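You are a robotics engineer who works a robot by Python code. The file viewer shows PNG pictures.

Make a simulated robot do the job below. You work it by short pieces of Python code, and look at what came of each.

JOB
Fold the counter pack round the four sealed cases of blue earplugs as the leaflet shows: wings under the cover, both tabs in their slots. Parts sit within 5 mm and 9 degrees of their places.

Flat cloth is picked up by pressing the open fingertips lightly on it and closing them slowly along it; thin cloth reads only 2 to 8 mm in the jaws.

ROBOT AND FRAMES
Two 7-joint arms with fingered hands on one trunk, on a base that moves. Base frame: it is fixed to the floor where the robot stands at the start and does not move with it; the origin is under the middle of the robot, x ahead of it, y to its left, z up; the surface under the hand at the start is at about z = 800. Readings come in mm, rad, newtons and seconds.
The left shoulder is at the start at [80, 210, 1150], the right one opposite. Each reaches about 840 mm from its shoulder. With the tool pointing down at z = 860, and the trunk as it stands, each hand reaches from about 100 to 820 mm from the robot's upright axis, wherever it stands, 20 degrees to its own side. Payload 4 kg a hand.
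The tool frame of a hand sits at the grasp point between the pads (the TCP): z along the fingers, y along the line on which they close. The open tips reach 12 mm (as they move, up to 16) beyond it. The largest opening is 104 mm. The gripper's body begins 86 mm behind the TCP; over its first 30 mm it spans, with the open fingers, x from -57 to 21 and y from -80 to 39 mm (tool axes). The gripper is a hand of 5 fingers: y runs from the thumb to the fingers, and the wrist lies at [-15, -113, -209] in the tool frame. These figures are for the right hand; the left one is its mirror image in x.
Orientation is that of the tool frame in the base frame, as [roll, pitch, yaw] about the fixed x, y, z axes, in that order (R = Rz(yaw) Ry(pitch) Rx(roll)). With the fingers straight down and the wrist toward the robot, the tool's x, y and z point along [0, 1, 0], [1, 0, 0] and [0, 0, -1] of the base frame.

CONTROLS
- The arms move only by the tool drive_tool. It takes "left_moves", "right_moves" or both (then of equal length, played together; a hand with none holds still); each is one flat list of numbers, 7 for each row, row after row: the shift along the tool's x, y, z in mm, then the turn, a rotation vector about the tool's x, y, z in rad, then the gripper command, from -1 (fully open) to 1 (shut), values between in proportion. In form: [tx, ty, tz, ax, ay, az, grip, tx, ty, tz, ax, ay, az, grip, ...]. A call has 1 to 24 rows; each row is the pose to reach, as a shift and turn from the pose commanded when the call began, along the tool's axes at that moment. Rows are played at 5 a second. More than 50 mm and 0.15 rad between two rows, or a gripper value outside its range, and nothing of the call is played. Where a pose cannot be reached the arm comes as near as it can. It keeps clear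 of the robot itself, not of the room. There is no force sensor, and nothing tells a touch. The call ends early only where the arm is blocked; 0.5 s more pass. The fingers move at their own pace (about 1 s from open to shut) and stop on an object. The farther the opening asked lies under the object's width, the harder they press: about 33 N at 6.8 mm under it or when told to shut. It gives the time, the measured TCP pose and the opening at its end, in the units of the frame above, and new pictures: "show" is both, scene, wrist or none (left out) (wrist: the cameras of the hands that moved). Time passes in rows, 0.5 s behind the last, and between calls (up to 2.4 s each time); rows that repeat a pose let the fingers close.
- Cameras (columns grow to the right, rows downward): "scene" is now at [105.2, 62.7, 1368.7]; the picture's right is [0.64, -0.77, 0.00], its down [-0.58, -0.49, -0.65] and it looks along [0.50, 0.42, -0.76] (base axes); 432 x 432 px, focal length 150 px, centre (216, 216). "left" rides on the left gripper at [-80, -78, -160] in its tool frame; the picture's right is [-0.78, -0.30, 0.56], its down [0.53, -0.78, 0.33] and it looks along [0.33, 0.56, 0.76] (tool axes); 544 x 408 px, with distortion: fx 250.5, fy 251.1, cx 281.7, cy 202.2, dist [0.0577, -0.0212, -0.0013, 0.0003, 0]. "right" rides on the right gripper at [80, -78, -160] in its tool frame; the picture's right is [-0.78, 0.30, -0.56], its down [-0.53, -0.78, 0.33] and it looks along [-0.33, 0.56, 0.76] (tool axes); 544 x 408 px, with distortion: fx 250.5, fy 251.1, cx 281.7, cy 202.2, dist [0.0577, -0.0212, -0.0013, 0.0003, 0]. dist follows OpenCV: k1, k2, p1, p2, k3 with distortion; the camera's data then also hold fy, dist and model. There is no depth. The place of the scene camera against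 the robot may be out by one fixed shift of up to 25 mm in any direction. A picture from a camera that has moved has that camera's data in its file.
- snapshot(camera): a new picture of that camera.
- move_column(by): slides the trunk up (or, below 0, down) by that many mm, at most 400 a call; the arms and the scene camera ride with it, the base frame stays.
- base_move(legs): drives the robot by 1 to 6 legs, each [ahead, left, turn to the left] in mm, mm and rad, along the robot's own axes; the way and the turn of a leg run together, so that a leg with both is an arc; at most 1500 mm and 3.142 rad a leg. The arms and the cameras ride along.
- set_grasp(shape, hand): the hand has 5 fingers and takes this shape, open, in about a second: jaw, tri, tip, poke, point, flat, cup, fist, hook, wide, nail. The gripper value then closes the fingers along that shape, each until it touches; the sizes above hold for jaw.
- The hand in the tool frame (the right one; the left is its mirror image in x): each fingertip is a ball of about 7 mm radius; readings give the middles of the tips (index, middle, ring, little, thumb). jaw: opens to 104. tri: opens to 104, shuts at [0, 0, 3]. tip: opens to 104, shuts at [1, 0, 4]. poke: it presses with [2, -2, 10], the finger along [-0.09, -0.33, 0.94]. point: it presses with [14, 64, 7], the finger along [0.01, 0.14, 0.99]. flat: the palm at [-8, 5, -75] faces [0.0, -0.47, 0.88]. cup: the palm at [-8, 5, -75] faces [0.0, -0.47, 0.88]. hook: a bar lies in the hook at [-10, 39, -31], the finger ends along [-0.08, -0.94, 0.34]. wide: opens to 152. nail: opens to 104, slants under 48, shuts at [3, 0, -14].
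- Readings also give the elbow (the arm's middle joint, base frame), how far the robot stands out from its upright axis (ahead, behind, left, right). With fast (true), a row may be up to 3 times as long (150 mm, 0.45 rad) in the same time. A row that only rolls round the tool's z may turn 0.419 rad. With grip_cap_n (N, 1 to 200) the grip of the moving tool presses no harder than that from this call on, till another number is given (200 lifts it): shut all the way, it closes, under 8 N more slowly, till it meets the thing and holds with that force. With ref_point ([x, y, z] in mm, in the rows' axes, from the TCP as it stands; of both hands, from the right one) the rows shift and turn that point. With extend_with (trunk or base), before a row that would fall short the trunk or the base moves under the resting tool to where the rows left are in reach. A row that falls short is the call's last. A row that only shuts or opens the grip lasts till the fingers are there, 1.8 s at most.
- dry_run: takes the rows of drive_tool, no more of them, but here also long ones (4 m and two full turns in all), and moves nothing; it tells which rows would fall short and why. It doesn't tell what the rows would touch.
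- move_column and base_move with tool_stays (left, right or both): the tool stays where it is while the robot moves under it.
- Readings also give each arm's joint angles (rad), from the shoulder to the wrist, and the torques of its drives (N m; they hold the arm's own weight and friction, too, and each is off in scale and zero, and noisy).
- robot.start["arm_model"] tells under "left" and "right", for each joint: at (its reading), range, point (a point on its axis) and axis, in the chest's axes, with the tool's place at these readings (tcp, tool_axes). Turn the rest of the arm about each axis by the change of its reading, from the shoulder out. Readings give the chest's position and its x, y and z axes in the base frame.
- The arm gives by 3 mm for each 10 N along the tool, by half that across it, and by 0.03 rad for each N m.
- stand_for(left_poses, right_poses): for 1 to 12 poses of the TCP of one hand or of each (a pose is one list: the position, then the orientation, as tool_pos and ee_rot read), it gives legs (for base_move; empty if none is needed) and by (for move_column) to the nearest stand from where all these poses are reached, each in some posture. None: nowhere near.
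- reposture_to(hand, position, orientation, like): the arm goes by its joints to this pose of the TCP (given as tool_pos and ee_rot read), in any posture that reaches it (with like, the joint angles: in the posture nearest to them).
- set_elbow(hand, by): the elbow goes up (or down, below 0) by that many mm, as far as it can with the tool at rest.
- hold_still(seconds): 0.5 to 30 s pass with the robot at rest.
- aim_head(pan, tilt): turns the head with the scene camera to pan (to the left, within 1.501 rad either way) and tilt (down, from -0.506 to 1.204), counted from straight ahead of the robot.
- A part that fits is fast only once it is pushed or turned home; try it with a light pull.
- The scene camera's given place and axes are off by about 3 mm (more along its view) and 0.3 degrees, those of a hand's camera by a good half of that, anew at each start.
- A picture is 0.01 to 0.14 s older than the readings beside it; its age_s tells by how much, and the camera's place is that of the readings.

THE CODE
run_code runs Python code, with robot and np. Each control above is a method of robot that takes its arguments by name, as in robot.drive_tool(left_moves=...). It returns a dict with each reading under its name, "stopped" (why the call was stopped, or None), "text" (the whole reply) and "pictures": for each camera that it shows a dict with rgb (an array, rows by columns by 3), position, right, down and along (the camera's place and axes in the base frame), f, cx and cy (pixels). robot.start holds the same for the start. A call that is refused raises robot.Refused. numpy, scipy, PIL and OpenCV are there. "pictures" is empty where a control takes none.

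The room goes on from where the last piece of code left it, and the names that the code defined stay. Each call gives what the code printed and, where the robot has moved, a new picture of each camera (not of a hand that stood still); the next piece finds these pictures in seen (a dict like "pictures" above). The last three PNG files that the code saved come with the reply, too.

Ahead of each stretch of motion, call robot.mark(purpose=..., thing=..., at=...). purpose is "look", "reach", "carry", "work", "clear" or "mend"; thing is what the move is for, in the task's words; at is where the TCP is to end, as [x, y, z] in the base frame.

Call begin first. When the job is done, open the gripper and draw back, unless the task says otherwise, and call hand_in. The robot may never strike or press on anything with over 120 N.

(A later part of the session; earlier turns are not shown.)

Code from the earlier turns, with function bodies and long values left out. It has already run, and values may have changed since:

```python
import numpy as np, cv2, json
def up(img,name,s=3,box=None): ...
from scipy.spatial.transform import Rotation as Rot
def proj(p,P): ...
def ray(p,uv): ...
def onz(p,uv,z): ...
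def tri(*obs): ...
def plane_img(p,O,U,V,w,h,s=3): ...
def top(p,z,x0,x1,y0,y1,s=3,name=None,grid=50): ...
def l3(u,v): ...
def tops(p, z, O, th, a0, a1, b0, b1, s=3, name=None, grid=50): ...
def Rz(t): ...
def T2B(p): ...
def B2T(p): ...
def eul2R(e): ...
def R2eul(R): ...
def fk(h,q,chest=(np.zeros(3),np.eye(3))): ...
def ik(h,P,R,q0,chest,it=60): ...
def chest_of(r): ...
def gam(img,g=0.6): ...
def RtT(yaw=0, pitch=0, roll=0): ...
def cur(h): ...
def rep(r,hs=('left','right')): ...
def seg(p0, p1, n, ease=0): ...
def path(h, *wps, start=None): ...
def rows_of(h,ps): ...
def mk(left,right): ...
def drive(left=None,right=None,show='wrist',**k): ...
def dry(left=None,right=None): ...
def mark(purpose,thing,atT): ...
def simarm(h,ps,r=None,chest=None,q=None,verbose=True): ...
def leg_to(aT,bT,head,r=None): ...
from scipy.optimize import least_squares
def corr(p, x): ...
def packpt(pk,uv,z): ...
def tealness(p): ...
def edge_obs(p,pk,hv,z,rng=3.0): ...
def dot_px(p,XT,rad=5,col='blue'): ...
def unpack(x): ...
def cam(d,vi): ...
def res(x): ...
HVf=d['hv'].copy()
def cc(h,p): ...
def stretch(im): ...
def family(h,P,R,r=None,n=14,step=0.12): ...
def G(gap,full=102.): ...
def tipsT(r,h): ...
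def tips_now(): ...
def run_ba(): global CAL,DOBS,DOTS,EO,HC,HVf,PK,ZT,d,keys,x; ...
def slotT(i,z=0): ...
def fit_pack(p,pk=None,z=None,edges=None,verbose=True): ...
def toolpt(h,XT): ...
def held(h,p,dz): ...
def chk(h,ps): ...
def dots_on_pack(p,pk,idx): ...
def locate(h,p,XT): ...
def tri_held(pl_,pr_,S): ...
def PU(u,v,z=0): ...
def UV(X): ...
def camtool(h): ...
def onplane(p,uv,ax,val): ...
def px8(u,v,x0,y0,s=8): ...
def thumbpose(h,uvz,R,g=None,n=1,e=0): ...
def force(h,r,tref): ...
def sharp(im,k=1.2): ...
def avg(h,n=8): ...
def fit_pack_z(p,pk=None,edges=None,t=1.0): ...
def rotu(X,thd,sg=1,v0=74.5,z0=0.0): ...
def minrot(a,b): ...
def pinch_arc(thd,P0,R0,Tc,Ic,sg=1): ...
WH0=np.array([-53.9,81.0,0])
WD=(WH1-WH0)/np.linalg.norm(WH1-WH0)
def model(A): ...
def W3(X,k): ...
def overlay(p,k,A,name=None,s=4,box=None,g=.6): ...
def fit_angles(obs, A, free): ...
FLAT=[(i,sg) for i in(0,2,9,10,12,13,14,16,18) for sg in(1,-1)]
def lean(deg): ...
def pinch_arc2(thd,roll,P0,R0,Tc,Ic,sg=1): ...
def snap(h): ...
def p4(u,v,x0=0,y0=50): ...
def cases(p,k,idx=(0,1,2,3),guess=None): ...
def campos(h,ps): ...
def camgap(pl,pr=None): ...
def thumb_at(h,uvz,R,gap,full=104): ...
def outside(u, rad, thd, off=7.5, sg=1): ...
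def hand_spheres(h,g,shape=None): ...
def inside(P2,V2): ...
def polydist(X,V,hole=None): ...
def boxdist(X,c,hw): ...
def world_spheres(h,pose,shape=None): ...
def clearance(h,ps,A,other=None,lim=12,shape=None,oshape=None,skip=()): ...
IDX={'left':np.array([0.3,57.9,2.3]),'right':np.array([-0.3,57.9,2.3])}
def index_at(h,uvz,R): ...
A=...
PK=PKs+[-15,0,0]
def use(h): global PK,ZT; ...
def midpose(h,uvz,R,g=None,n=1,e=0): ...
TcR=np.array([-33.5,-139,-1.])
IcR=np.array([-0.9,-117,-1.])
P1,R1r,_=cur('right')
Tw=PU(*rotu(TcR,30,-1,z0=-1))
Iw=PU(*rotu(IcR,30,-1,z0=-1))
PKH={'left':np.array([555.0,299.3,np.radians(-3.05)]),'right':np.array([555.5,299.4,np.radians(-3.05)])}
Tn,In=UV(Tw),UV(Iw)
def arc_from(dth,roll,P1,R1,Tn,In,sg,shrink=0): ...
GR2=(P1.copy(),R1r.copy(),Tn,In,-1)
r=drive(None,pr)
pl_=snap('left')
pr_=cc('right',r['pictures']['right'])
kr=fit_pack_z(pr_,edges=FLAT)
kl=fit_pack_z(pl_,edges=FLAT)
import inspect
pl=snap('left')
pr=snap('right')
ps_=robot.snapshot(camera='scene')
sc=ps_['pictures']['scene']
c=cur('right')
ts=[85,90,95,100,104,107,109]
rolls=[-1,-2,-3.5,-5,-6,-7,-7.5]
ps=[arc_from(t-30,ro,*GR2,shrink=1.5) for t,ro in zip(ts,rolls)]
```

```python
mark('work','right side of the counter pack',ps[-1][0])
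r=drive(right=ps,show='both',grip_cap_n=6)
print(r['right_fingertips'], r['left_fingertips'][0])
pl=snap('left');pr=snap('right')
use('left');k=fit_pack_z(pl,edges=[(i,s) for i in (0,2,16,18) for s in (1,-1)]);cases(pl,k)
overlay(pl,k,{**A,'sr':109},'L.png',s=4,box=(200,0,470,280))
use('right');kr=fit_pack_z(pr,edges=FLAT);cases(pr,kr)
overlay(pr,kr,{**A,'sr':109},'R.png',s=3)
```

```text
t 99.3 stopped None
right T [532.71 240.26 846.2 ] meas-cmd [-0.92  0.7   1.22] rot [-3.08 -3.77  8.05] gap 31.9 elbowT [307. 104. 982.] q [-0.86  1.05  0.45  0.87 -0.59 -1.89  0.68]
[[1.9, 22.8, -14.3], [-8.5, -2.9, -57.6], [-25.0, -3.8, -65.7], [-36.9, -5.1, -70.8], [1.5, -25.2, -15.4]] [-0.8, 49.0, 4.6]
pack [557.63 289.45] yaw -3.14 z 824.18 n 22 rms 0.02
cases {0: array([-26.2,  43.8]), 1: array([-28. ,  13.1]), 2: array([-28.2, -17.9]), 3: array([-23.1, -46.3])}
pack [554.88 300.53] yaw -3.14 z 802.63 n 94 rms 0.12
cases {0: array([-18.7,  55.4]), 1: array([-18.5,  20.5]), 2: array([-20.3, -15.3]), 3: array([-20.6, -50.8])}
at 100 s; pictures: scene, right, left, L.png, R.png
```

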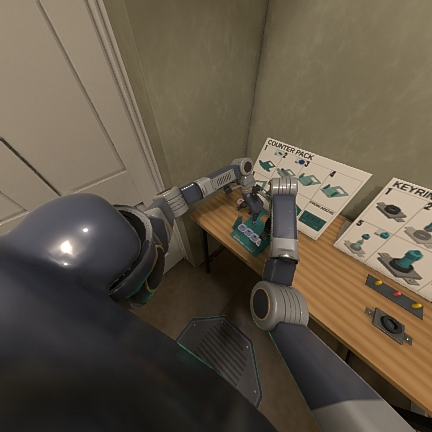

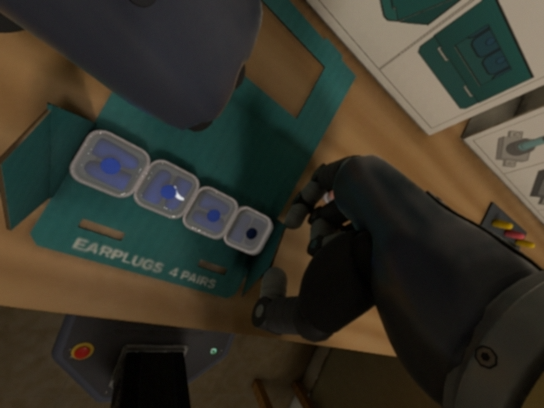

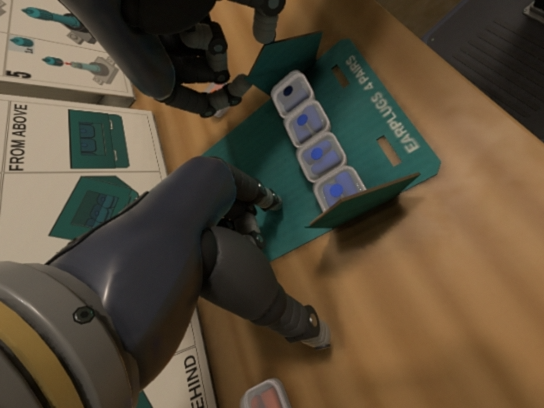

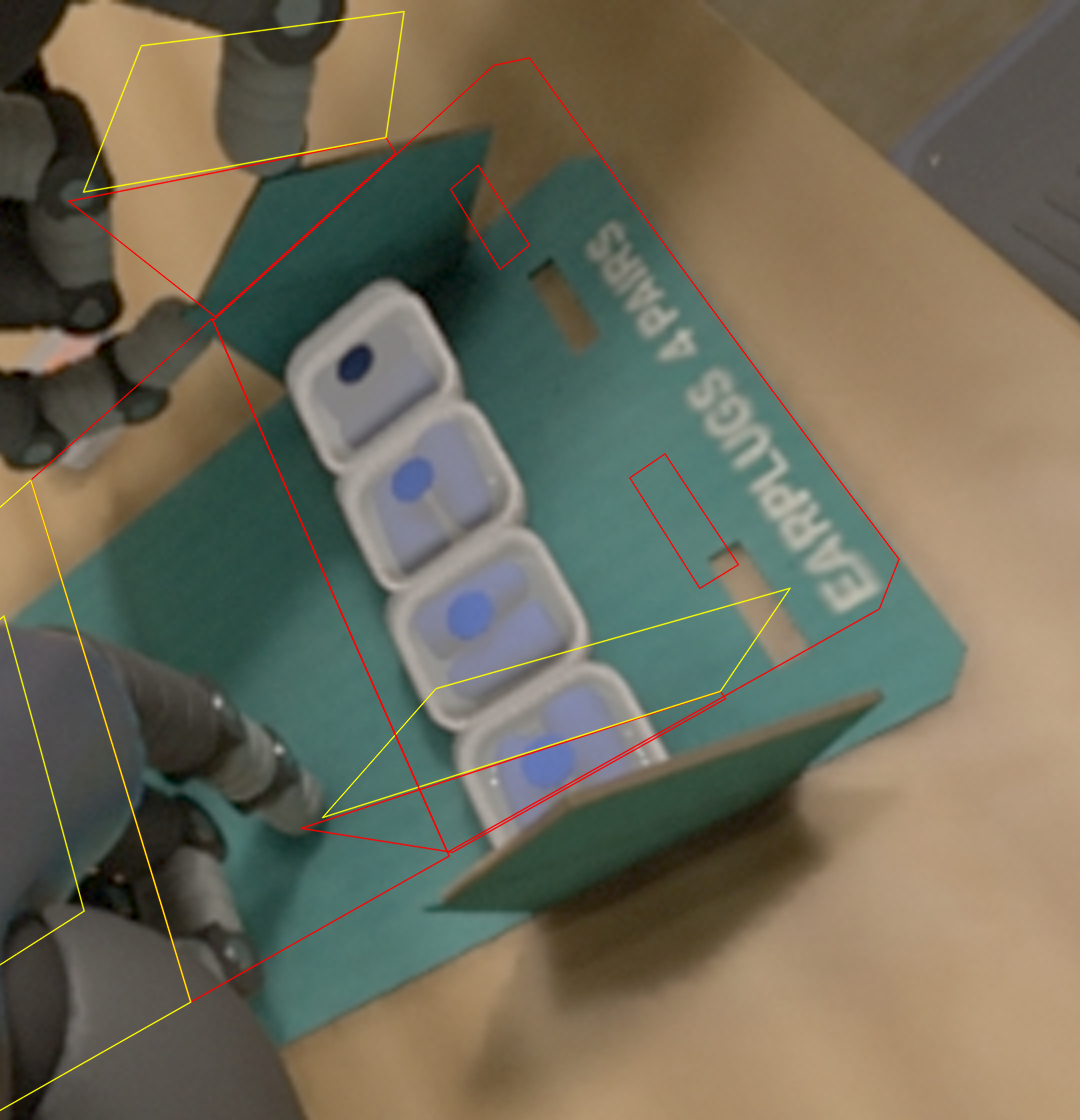

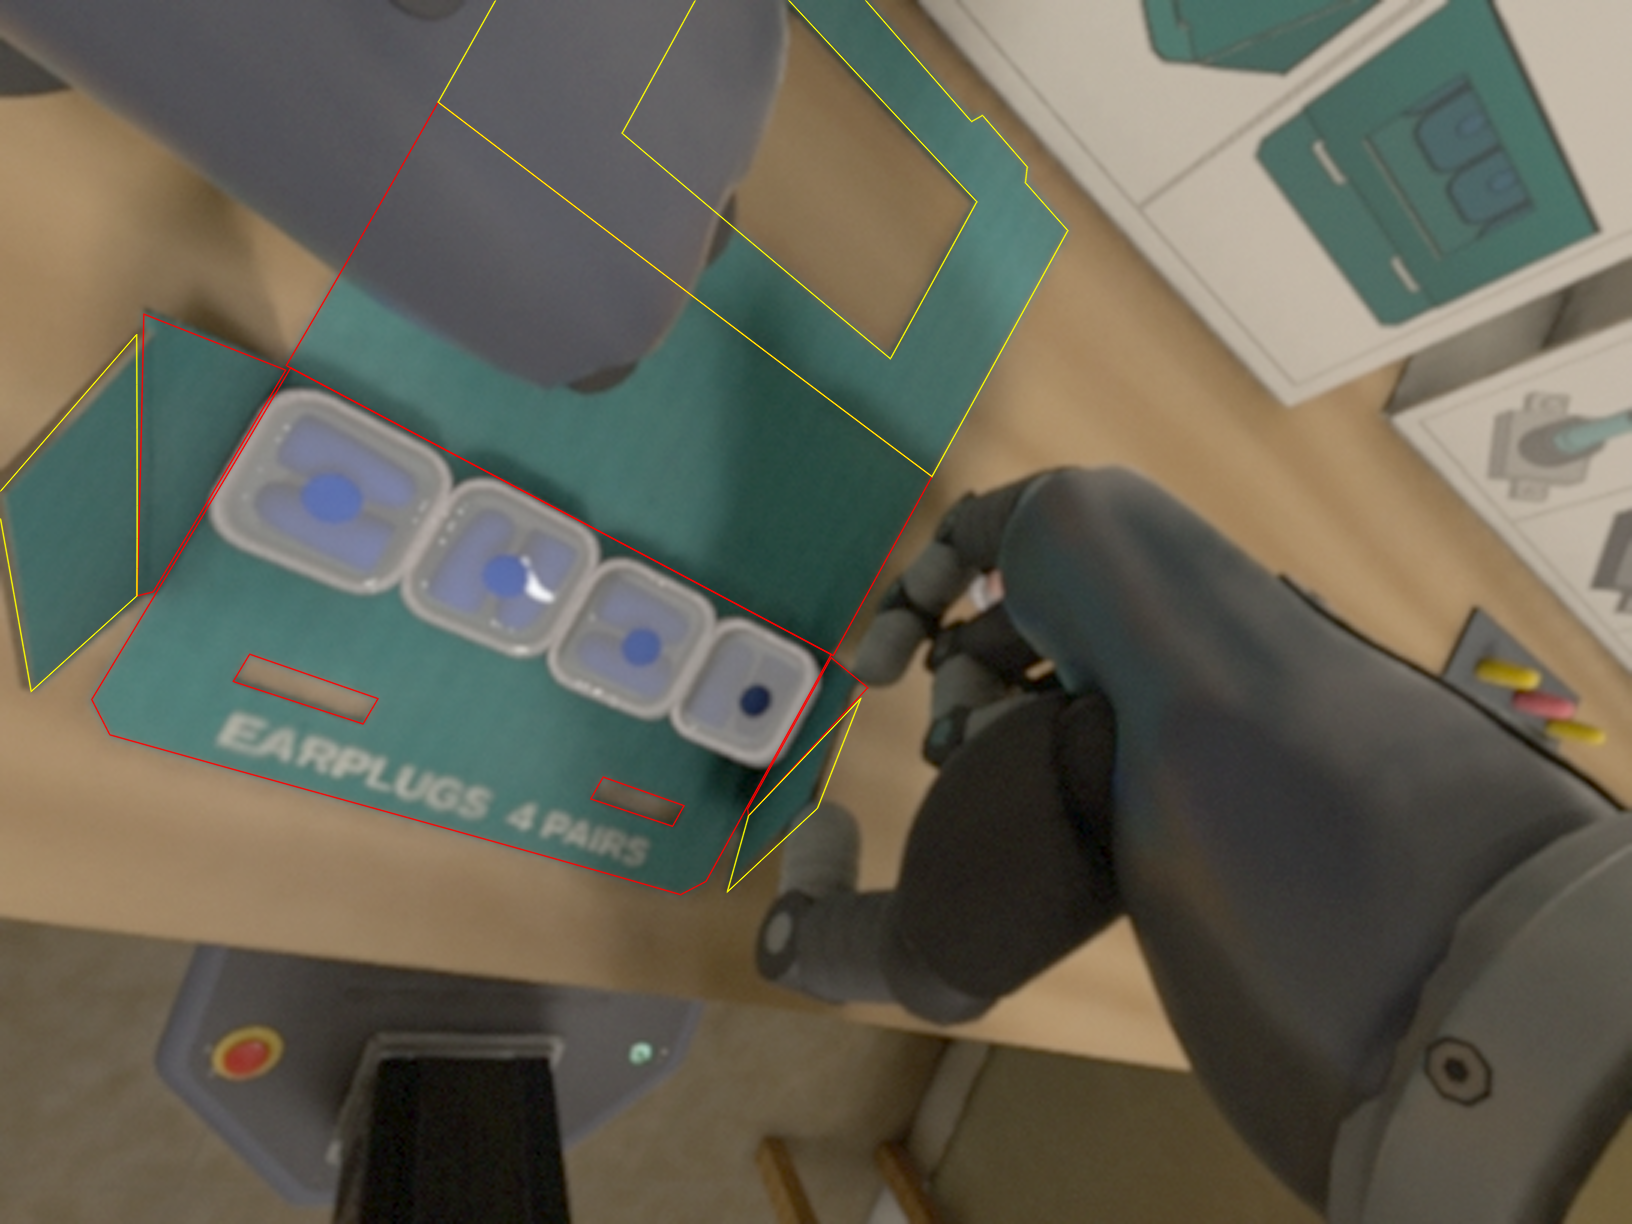

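```python
PKH['right'][:]=[555.0,300.4,np.radians(-3.14)];PKH['left'][:]=[554.8,300.3,np.radians(-3.14)]
print(IDX, WD, WH0)
def wingpt(s,d,phi,th,off,sg):
    # point over the wing's outer face: s along crease, d from crease, off from card's middle plane; pack axes
    c=WD/np.linalg.norm(WD);p=np.array([-c[1],c[0],0.]);X=WH0+s*c+d*p+[0,0,-off]
    X=Rot.from_rotvec(c*np.radians(phi)).apply(X-WH0)+WH0
    return rotu(X,th)*[1,sg,1]
print(wingpt(50,18,0,90,8,1),wingpt(37,18,100,90,8,1),wingpt(50,18,0,71,8,-1),wingpt(50,18,0,83,8,1))
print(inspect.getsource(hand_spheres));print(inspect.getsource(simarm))
RW={'left':RtT(-93,0),'right':RtT(87,0)}
use('left');c=cur('left');ti=UV(c[0]+c[1]@IDX['left']);print('left index nominal',ti)
wl=[index_at('left',(34,52,24),RtT(-91,8)),index_at('left',(22,92,46),RtT(-92,3)),index_at('left',(-8,106,55),RW['left']),index_at('left',(-31,104,56),RW['left'])]
psl=path('left',(None,None,None,2),(*wl[0],2,3),(*wl[1],3),(*wl[2],3),(*wl[3],3,2))
use('right');c=cur('right');print(UV(tipsT(r,'right')))
end=index_at('right',(-31,-118,56),RW['right']);print(UV(c[0]),UV(end[0]))
Rm=c[1]@Rot.from_rotvec(Rot.from_matrix(c[1].T@end[1]).as_rotvec()*0.3).as_matrix()
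psr=path('right',(None,None,G(50,104),1),(c[0]+Rz(PK[2])@[0,-4,4],None,G(50,104),1),(c[0]+Rz(PK[2])@[0,-52,24],Rm,G(66,104),4,3),(*end,7,2))
chk('left',psl);chk('right',psr)
A2={**A,'sr':71}
use('left');clearance('left',psl,A2,other=psr,lim=15)
use('right');clearance('right',psr,A2,other=psl,lim=15)
dry(psl,psr)
simarm('left',psl);simarm('right',psr)
```

```text
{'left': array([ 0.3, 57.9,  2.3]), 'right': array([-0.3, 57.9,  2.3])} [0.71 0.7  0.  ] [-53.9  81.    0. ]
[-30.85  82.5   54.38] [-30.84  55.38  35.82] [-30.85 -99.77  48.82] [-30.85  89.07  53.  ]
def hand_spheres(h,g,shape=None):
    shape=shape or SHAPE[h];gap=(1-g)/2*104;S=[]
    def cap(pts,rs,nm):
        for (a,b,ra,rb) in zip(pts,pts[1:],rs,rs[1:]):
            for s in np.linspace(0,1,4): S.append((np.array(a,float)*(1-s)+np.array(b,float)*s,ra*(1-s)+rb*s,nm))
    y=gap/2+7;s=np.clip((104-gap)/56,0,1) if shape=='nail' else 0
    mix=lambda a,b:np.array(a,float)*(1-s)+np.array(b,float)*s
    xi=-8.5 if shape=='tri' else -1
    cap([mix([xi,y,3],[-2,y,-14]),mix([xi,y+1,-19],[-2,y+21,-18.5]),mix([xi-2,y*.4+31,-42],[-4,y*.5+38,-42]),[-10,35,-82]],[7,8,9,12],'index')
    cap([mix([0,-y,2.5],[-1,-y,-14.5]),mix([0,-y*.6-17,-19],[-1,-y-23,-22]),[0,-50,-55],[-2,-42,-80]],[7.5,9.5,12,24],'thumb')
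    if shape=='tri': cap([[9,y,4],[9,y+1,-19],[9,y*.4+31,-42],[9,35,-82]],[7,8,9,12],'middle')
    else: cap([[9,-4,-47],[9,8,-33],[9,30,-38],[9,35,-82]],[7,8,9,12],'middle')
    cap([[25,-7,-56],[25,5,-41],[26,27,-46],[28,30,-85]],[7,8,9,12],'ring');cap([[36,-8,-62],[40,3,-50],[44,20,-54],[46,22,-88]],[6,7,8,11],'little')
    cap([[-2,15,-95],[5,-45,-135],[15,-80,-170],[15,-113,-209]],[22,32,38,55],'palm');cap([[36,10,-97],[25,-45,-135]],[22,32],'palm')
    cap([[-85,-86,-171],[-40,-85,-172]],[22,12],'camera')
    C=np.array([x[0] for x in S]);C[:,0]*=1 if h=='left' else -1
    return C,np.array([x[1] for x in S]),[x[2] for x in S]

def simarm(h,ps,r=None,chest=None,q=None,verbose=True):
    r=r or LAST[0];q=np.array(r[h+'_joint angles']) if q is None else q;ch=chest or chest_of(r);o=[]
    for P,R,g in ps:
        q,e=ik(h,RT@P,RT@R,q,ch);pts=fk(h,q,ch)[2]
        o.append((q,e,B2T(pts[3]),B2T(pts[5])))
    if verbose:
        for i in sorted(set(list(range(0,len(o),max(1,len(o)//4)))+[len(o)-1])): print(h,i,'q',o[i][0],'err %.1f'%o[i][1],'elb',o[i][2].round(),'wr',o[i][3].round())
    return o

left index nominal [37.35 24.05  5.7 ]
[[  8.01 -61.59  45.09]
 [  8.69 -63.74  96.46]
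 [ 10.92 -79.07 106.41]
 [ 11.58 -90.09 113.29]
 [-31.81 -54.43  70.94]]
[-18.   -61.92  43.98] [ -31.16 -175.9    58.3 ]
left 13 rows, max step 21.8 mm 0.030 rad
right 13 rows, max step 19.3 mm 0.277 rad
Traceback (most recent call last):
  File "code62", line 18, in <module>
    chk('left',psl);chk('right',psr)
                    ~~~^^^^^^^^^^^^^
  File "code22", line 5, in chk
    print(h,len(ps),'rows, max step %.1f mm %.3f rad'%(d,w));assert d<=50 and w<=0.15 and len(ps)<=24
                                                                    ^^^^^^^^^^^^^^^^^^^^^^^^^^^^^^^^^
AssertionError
at 100 s; pictures: none, as the robot has not moved
```

```python
use('right');c=cur('right');rv=Rot.from_matrix(c[1].T@end[1]).as_rotvec();print('turn',np.linalg.norm(rv),rv)
Rf=lambda s:c[1]@Rot.from_rotvec(rv*s).as_matrix()
off=lambda v:c[0]+Rz(PK[2])@np.array(v,float)
psr=path('right',(None,None,G(50,104),1),(off([0,-3,3]),Rf(.02),G(50,104),1),(off([-2,-36,22]),Rf(.27),G(60,104),4),(off([-8,-84,28]),Rf(.64),G(88,104),5),(end[0]+[0,0,3],Rf(.95),-1,4),(*end,1))
use('left')
psl=path('left',(None,None,None,3),(*wl[0],3,3),(*wl[1],3),(*wl[2],3),(*wl[3],4,2))
chk('left',psl);chk('right',psr)
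A2={**A,'sr':71}
use('left');clearance('left',psl,A2,other=psr,lim=15)
use('right');clearance('right',psr,[{**A,'sr':108},A2],other=psl,lim=15)
for p in psr:
    X,rad,nm=world_spheres('right',p);print(UV(X[0]).round(),UV(X[12]).round(),end=' | ')
print()
dry(psl,psr)
simarm('left',psl);simarm('right',psr);
```

```text
turn 1.7801264501535197 [-0.55 -0.34 -1.66]
left 16 rows, max step 15.7 mm 0.030 rad
right 16 rows, max step 9.7 mm 0.138 rad
left 0 table/index -2
left 1 table/index -2
left 2 table/index -2
left 3 table/index 1
left 4 table/index 7
left 9 sl/index 10, wl/index 13
left 10 sl/index 11, wl/index 11
left 11 wall/palm 24
left 12 wl/index 15, wall/palm 24
left 13 wl/index 14, wall/palm 24
left 14 wl/index 13, wall/palm 24
left 15 wl/index 13, wall/palm 24
right 0 sr/index 10, wr/thumb 2
right 4 sr/index 14
right 5 sr/index 12, wr/index 15
right 6 sr/index 9, wr/index 12
right 7 sr/index 6, wr/index 9
right 8 sr/index 4, wr/index 7
right 9 sr/index 4, wr/index 6
right 10 sr/index 6, wr/index 7
right 11 sr/index 7, wr/index 6
right 12 sr/index 12, wr/index 7
right 13 wr/index 8
right 14 wr/index 12
right 15 wr/index 12
[ 16. -64.  38.] [-37. -55.  72.] | [ 16. -66.  41.] [-38. -59.  75.] | [ 16. -70.  46.] [-41. -70.  80.] | [ 16. -75.  50.] [-43. -82.  84.] | [ 16. -79.  55.] [-46. -94.  88.] | [ 15. -83.  59.] [ -47. -106.   92.] | [ 14. -88.  59.] [ -51. -122.   91.] | [ 12. -92.  60.] [ -53. -138.   91.] | [  9. -96.  60.] [ -55. -154.   89.] | [   5. -100.   61.] [ -55. -170.   88.] | [   1. -104.   63.] [ -53. -187.   86.] | [  -5. -106.   61.] [ -51. -200.   80.] | [ -12. -109.   59.] [ -47. -212.   73.] | [ -19. -113.   58.] [ -42. -224.   67.] | [ -27. -117.   57.] [ -36. -235.   60.] | [ -32. -117.   55.] [ -31. -235.   56.] | 
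every row is in reach
left fingertips at the last pose, as now bent (base frame): [[383.0, 544.0, 857.0], [376.0, 608.0, 906.0], [391.0, 615.0, 914.0], [401.0, 618.0, 921.0], [353.0, 658.0, 857.0]]
right fingertips at the last pose, as now bent (base frame): [[445.0, 295.0, 874.0], [462.0, 274.0, 918.0], [478.0, 277.0, 925.0], [490.0, 279.0, 931.0], [457.0, 249.0, 875.0]]
left 0 q [ 0.65  1.13 -1.17  0.99  1.46 -1.57 -1.43] err 0.0 elb [ 314.  508. 1016.] wr [ 608.  454. 1044.]
left 4 q [ 0.67  1.15 -1.16  0.96  1.48 -1.6  -1.48] err 0.0 elb [ 312.  513. 1020.] wr [ 608.  473. 1052.]
left 8 q [ 0.73  1.21 -1.09  0.82  1.57 -1.72 -1.67] err 0.0 elb [ 304.  528. 1035.] wr [ 602.  550. 1067.]
left 12 q [ 0.86  1.16 -1.08  0.93  1.6  -1.79 -1.68] err 0.0 elb [ 272.  544. 1023.] wr [ 568.  577. 1068.]
left 15 q [ 0.91  1.14 -1.09  1.01  1.6  -1.8  -1.65] err 0.0 elb [ 259.  548. 1016.] wr [ 553.  576. 1068.]
right 0 q [-0.85  1.06  0.45  0.84 -0.59 -1.87  0.69] err 0.0 elb [313. 104. 987.] wr [ 551.  260. 1082.]
right 4 q [-0.86  0.91  0.42  1.18 -0.48 -1.88  0.29] err 0.0 elb [296.  84. 952.] wr [ 526.  208. 1101.]
right 8 q [-0.81  0.75  0.44  1.5  -0.22 -1.87 -0.22] err 0.0 elb [284.  50. 918.] wr [ 506.  130. 1104.]
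right 12 q [-0.7   0.63  0.5   1.66  0.13 -1.9  -0.75] err 0.0 elb [279.  17. 897.] wr [ 508.   51. 1088.]
right 15 q [-0.61  0.59  0.53  1.65  0.36 -1.95 -1.11] err 0.0 elb [281.   0. 890.] wr [ 523.   12. 1069.]
at 101 s; pictures: scene, left
```

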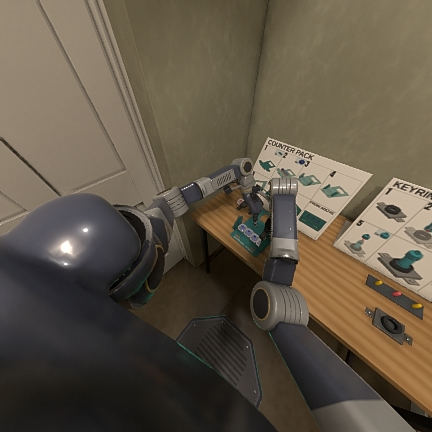

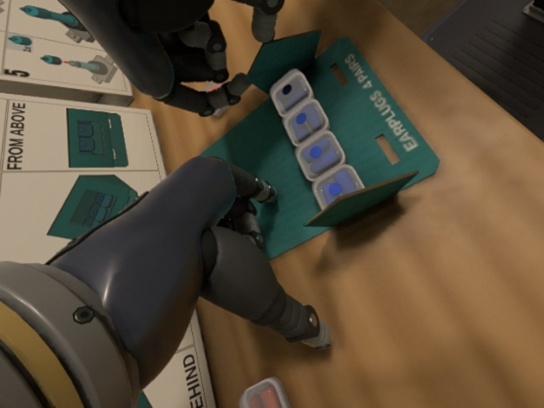

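```python
use('right');end=index_at('right',(-31,-120,56),RW['right'])
psr=path('right',(None,None,G(50,104),1),(off([0,-3,3]),Rf(.02),G(50,104),1),(off([0,-39,22]),Rf(.27),G(60,104),4),(off([-4,-93,28]),Rf(.64),G(88,104),5),(end[0]+[0,-2,3],Rf(.95),-1,4),(*end,1))
use('left')
wl=[index_at('left',(36.5,34,10.5),RtT(-90,10)),index_at('left',(33,56,26),RtT(-91,8)),index_at('left',(21,91,46),RtT(-92,3)),index_at('left',(-8,104,55),RW['left']),index_at('left',(-31,102,56),RW['left'])]
psl=path('left',(None,None,None,2),(*wl[0],2),(*wl[1],2),(*wl[2],3),(*wl[3],3),(*wl[4],4,2))
chk('left',psl);chk('right',psr)
use('left');clearance('left',psl,A2,other=psr,lim=9)
use('right');clearance('right',psr,[{**A,'sr':108},A2],other=psl,lim=9)
mark('reach','both wings of the counter pack',end[0])
r=drive(psl,psr,show='both')
print(r['left_fingertips'],r['right_fingertips'])
pl=snap('left');pr=snap('right')
use('left');kl=fit_pack_z(pl,edges=FLAT);cases(pl,kl)
overlay(pl,kl,A2,'L.png',s=3)
use('right');kr=fit_pack_z(pr,edges=FLAT);cases(pr,kr)
overlay(pr,kr,A2,'R.png',s=3)
```

```text
left 16 rows, max step 13.4 mm 0.030 rad
right 16 rows, max step 10.9 mm 0.138 rad
left 0 table/index -2
left 1 table/index -2
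left 2 table/index 0
left 3 table/index 3
left 9 sl/index 9
right 0 wr/thumb 2
t 105.4 stopped None
left T [532.   461.67 857.7 ] meas-cmd [-0.17 -0.01 -1.4 ] rot [-1.34  5.07  3.69] gap 92.5 elbowT [ 254.  551. 1015.] q [ 0.92  1.14 -1.1   1.04  1.61 -1.79 -1.63]
right T [515.06 123.79 859.6 ] meas-cmd [ 0.91 -0.68  0.3 ] rot [ 0.54 -1.03  8.28] gap 93.6 elbowT [280.   3. 892.] q [-0.61  0.58  0.54  1.66  0.36 -1.96 -1.13]
[[-0.6, 57.4, 1.9], [9.0, -4.3, -46.6], [24.6, -7.4, -55.4], [35.7, -8.1, -62.0], [0.5, -58.4, 1.7]] [[0.2, 58.4, 1.3], [-8.7, -3.3, -46.6], [-25.2, -6.9, -54.7], [-35.9, -7.9, -62.1], [0.4, -59.6, 2.0]]
pack [555.88 299.73] yaw -3.14 z 800.57 n 76 rms 0.11
cases {0: array([-22.7,  52.4]), 1: array([-17.8,  19.5]), 2: array([-19.8, -16. ]), 3: array([-19.9, -51.6])}
pack [557.36 301.72] yaw -3.03 z 799.99 n 70 rms 0.12
cases {0: array([-17.7,  57.6]), 1: array([-17.7,  21.5]), 2: array([-18.9, -14. ]), 3: array([-15.5, -51.4])}
at 107 s; pictures: scene, right, left, L.png, R.png
```

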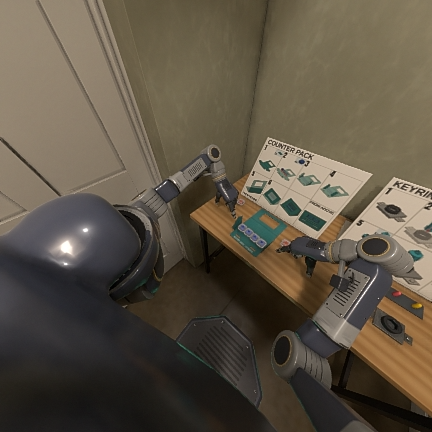

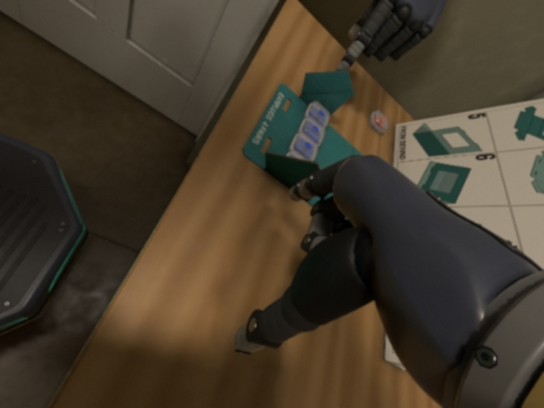

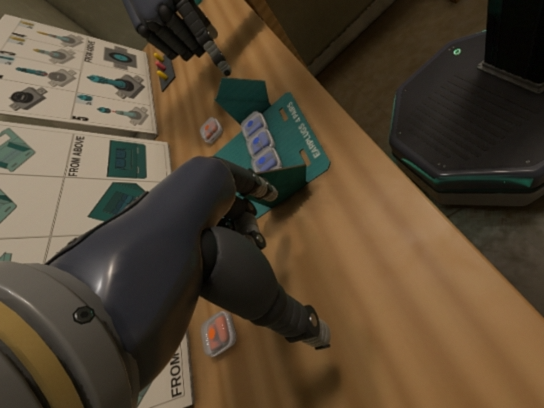

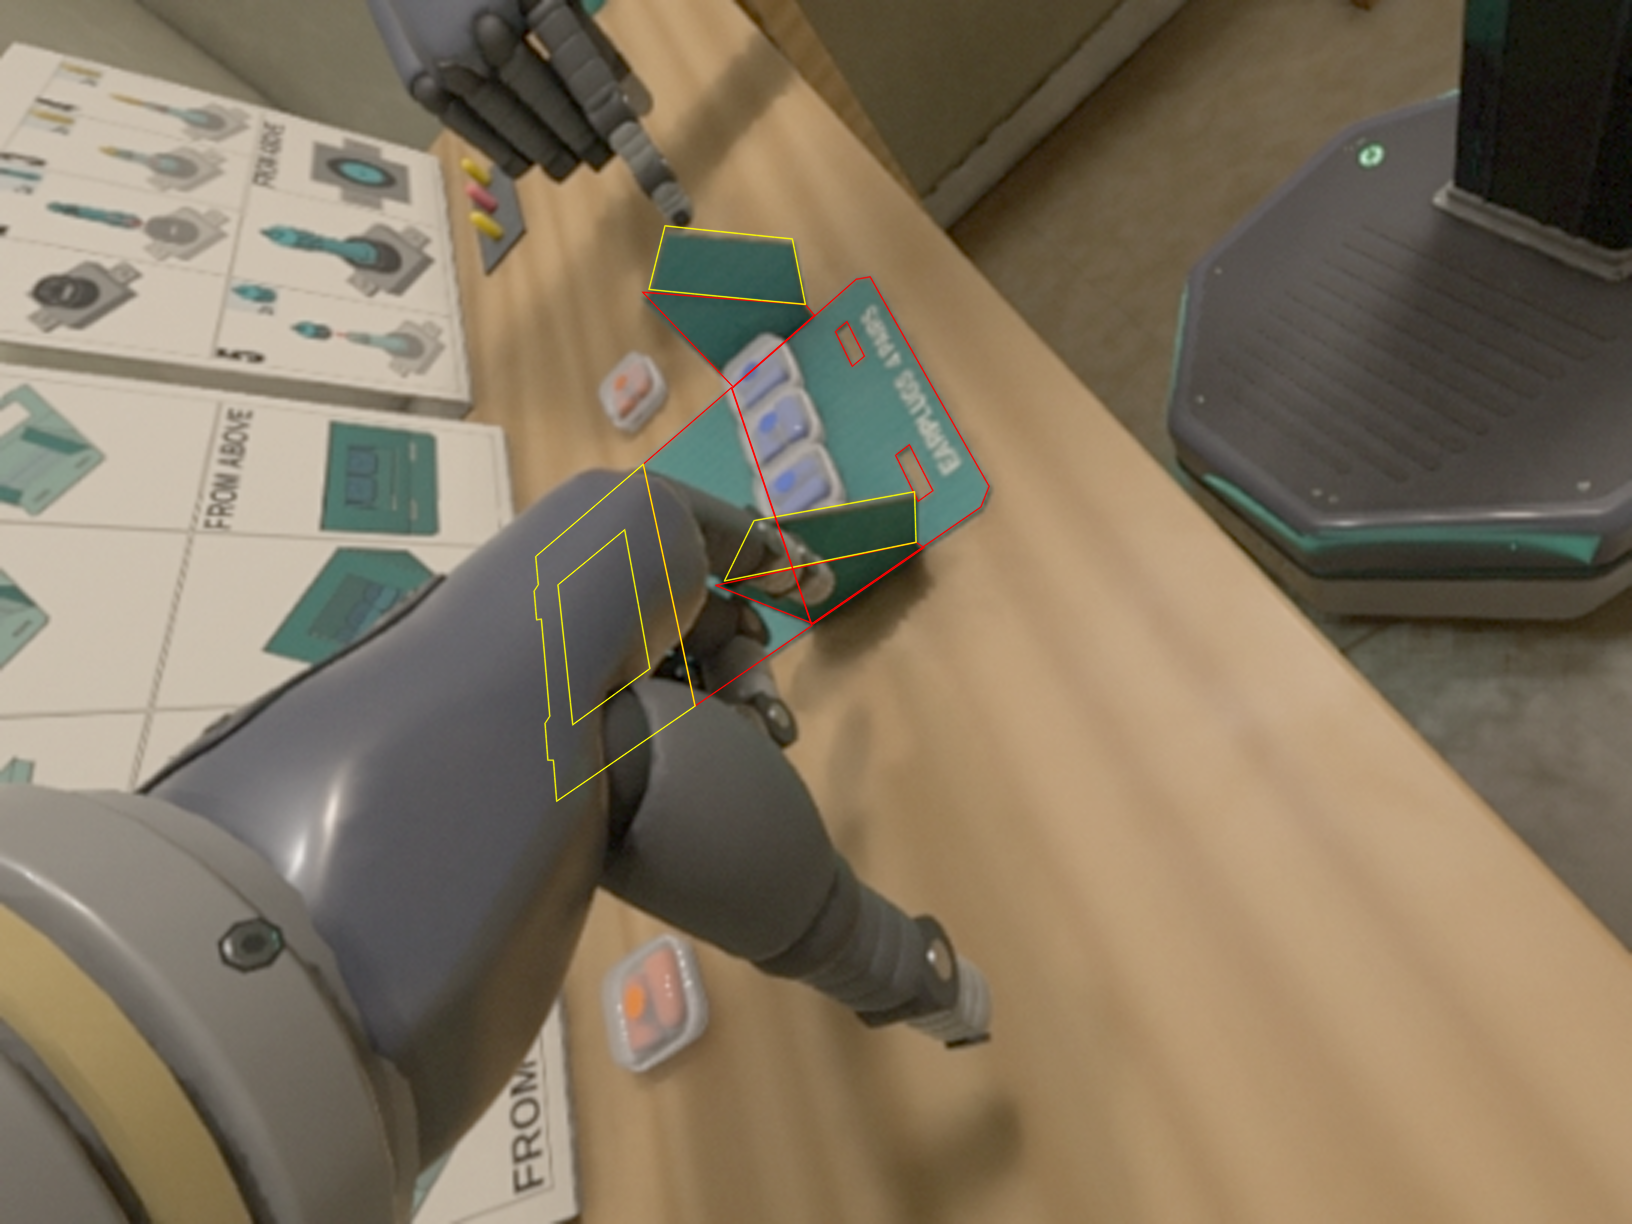

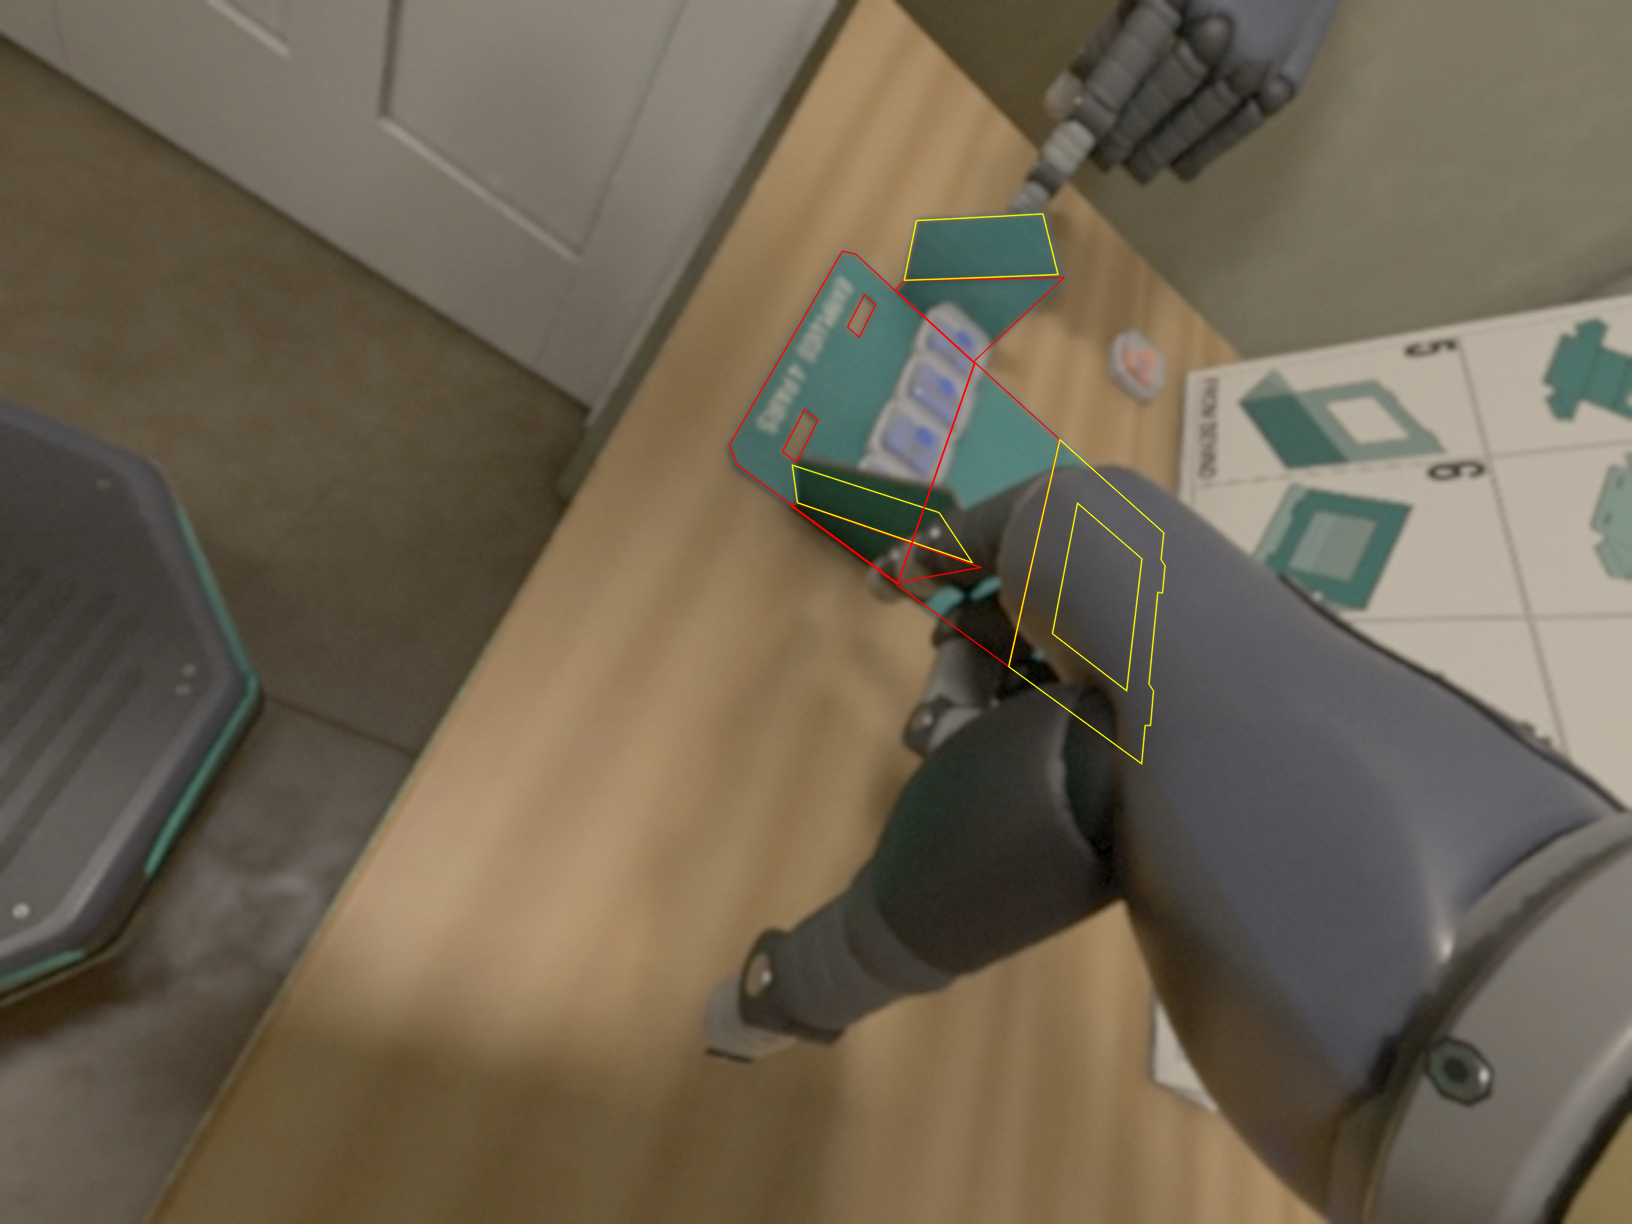

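```python
def fit_pack_fz(p,z,pk=None,edges=None,t=1.0):
    k=np.array(PK if pk is None else pk[:3],float)
    for it in range(3):
        E=edge_obs(p,k[:3],HVf,z+.6,4 if it<2 else 3)
        if edges is not None: E=E[[ (int(e[0]),int(e[2])) in edges for e in E]]
        i,j=E[:,0].astype(int),E[:,1].astype(int);X=HVf[i]+(HVf[j]-HVf[i])*E[:,3:4];X[:,1]*=E[:,2]
        f=lambda k:((proj(p,packpt(k[:3],X,z+t*(1-E[:,8])))-E[:,4:6])*E[:,6:8]).sum(1)/.4
        s=least_squares(f,k,loss='soft_l1');k=s.x
    print('pack',k[:2],'yaw',round(k[2]*57.3,2),'z',z,'n',len(E),'rms',round(np.sqrt(np.mean(s.fun**2))*.4,2));return np.r_[k,z]
for z in (800,801,802):
    use('right');fit_pack_fz(pr,z,edges=FLAT);use('left');fit_pack_fz(pl,z,edges=FLAT)
print(FLAT);print(HVf)
up(gam(pr['rgb']),'R.png',8,box=(240,60,370,200));up(gam(pl['rgb']),'L.png',8,box=(205,65,340,215))
# wing against case
def wing_gap(phi,th,uc=-19.5,vc=54.2):
    s,d=np.meshgrid(np.linspace(0,62,63),np.linspace(0,26.5,12));X=np.array([wingpt(a,b,phi,th,0,1) for a,b in zip(s.ravel(),d.ravel()) if a>=b*.28])
    return boxdist(X,[uc,vc,8],[17.75,17.75,8])[np.array([b for a,b in zip(s.ravel(),d.ravel()) if a>=b*.28])>8].min(), X[:,2].min()
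for th in (85,90,95,99):
    print(th,[(phi,*np.round(wing_gap(phi,th),1)) for phi in (85,90,95,100,105)])
```

```text
pack [557.36 301.71] yaw -3.03 z 800 n 70 rms 0.12
pack [555.93 299.15] yaw -3.18 z 800 n 74 rms 0.11
pack [557.17 300.5 ] yaw -3.12 z 801 n 69 rms 0.15
pack [555.85 300.18] yaw -3.12 z 801 n 76 rms 0.12
pack [557.   299.14] yaw -3.23 z 802 n 69 rms 0.19
pack [555.76 301.23] yaw -3.05 z 802 n 74 rms 0.18
[(0, 1), (0, -1), (2, 1), (2, -1), (9, 1), (9, -1), (10, 1), (10, -1), (12, 1), (12, -1), (13, 1), (13, -1), (14, 1), (14, -1), (16, 1), (16, -1), (18, 1), (18, -1)]
[[-85.28   0.02]
 [-85.18  68.53]
 [-79.01  74.08]
 [-54.    73.94]
 [-53.99  81.  ]
 [-67.75 105.73]
 [-28.84 144.54]
 [ -3.71 131.62]
 [ -0.81 132.  ]
 [ -0.92  75.01]
 [152.06  75.02]
 [151.85  53.  ]
 [ 84.72  -0.  ]
 [ 84.63  43.17]
 [136.84  43.2 ]
 [136.87  -0.01]
 [-66.42  29.  ]
 [-66.42  55.  ]
 [-59.86  54.99]
 [-59.76  28.99]]
85 [(85, np.float64(6.3), np.float64(6.5)), (90, np.float64(5.4), np.float64(6.5)), (95, np.float64(4.2), np.float64(6.5)), (100, np.float64(1.9), np.float64(6.5)), (105, np.float64(-0.3), np.float64(6.5))]
90 [(85, np.float64(5.8), np.float64(6.5)), (90, np.float64(4.9), np.float64(6.5)), (95, np.float64(2.6), np.float64(6.5)), (100, np.float64(0.5), np.float64(6.5)), (105, np.float64(-1.1), np.float64(6.5))]
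95 [(85, np.float64(5.1), np.float64(6.5)), (90, np.float64(3.2), np.float64(6.5)), (95, np.float64(0.9), np.float64(6.5)), (100, np.float64(-0.8), np.float64(6.3)), (105, np.float64(-2.4), np.float64(4.9))]
99 [(85, np.float64(4.1), np.float64(6.4)), (90, np.float64(1.8), np.float64(6.4)), (95, np.float64(-0.1), np.float64(6.0)), (100, np.float64(-1.7), np.float64(4.6)), (105, np.float64(-3.2), np.float64(3.1))]
at 107 s; pictures: R.png, L.png
```

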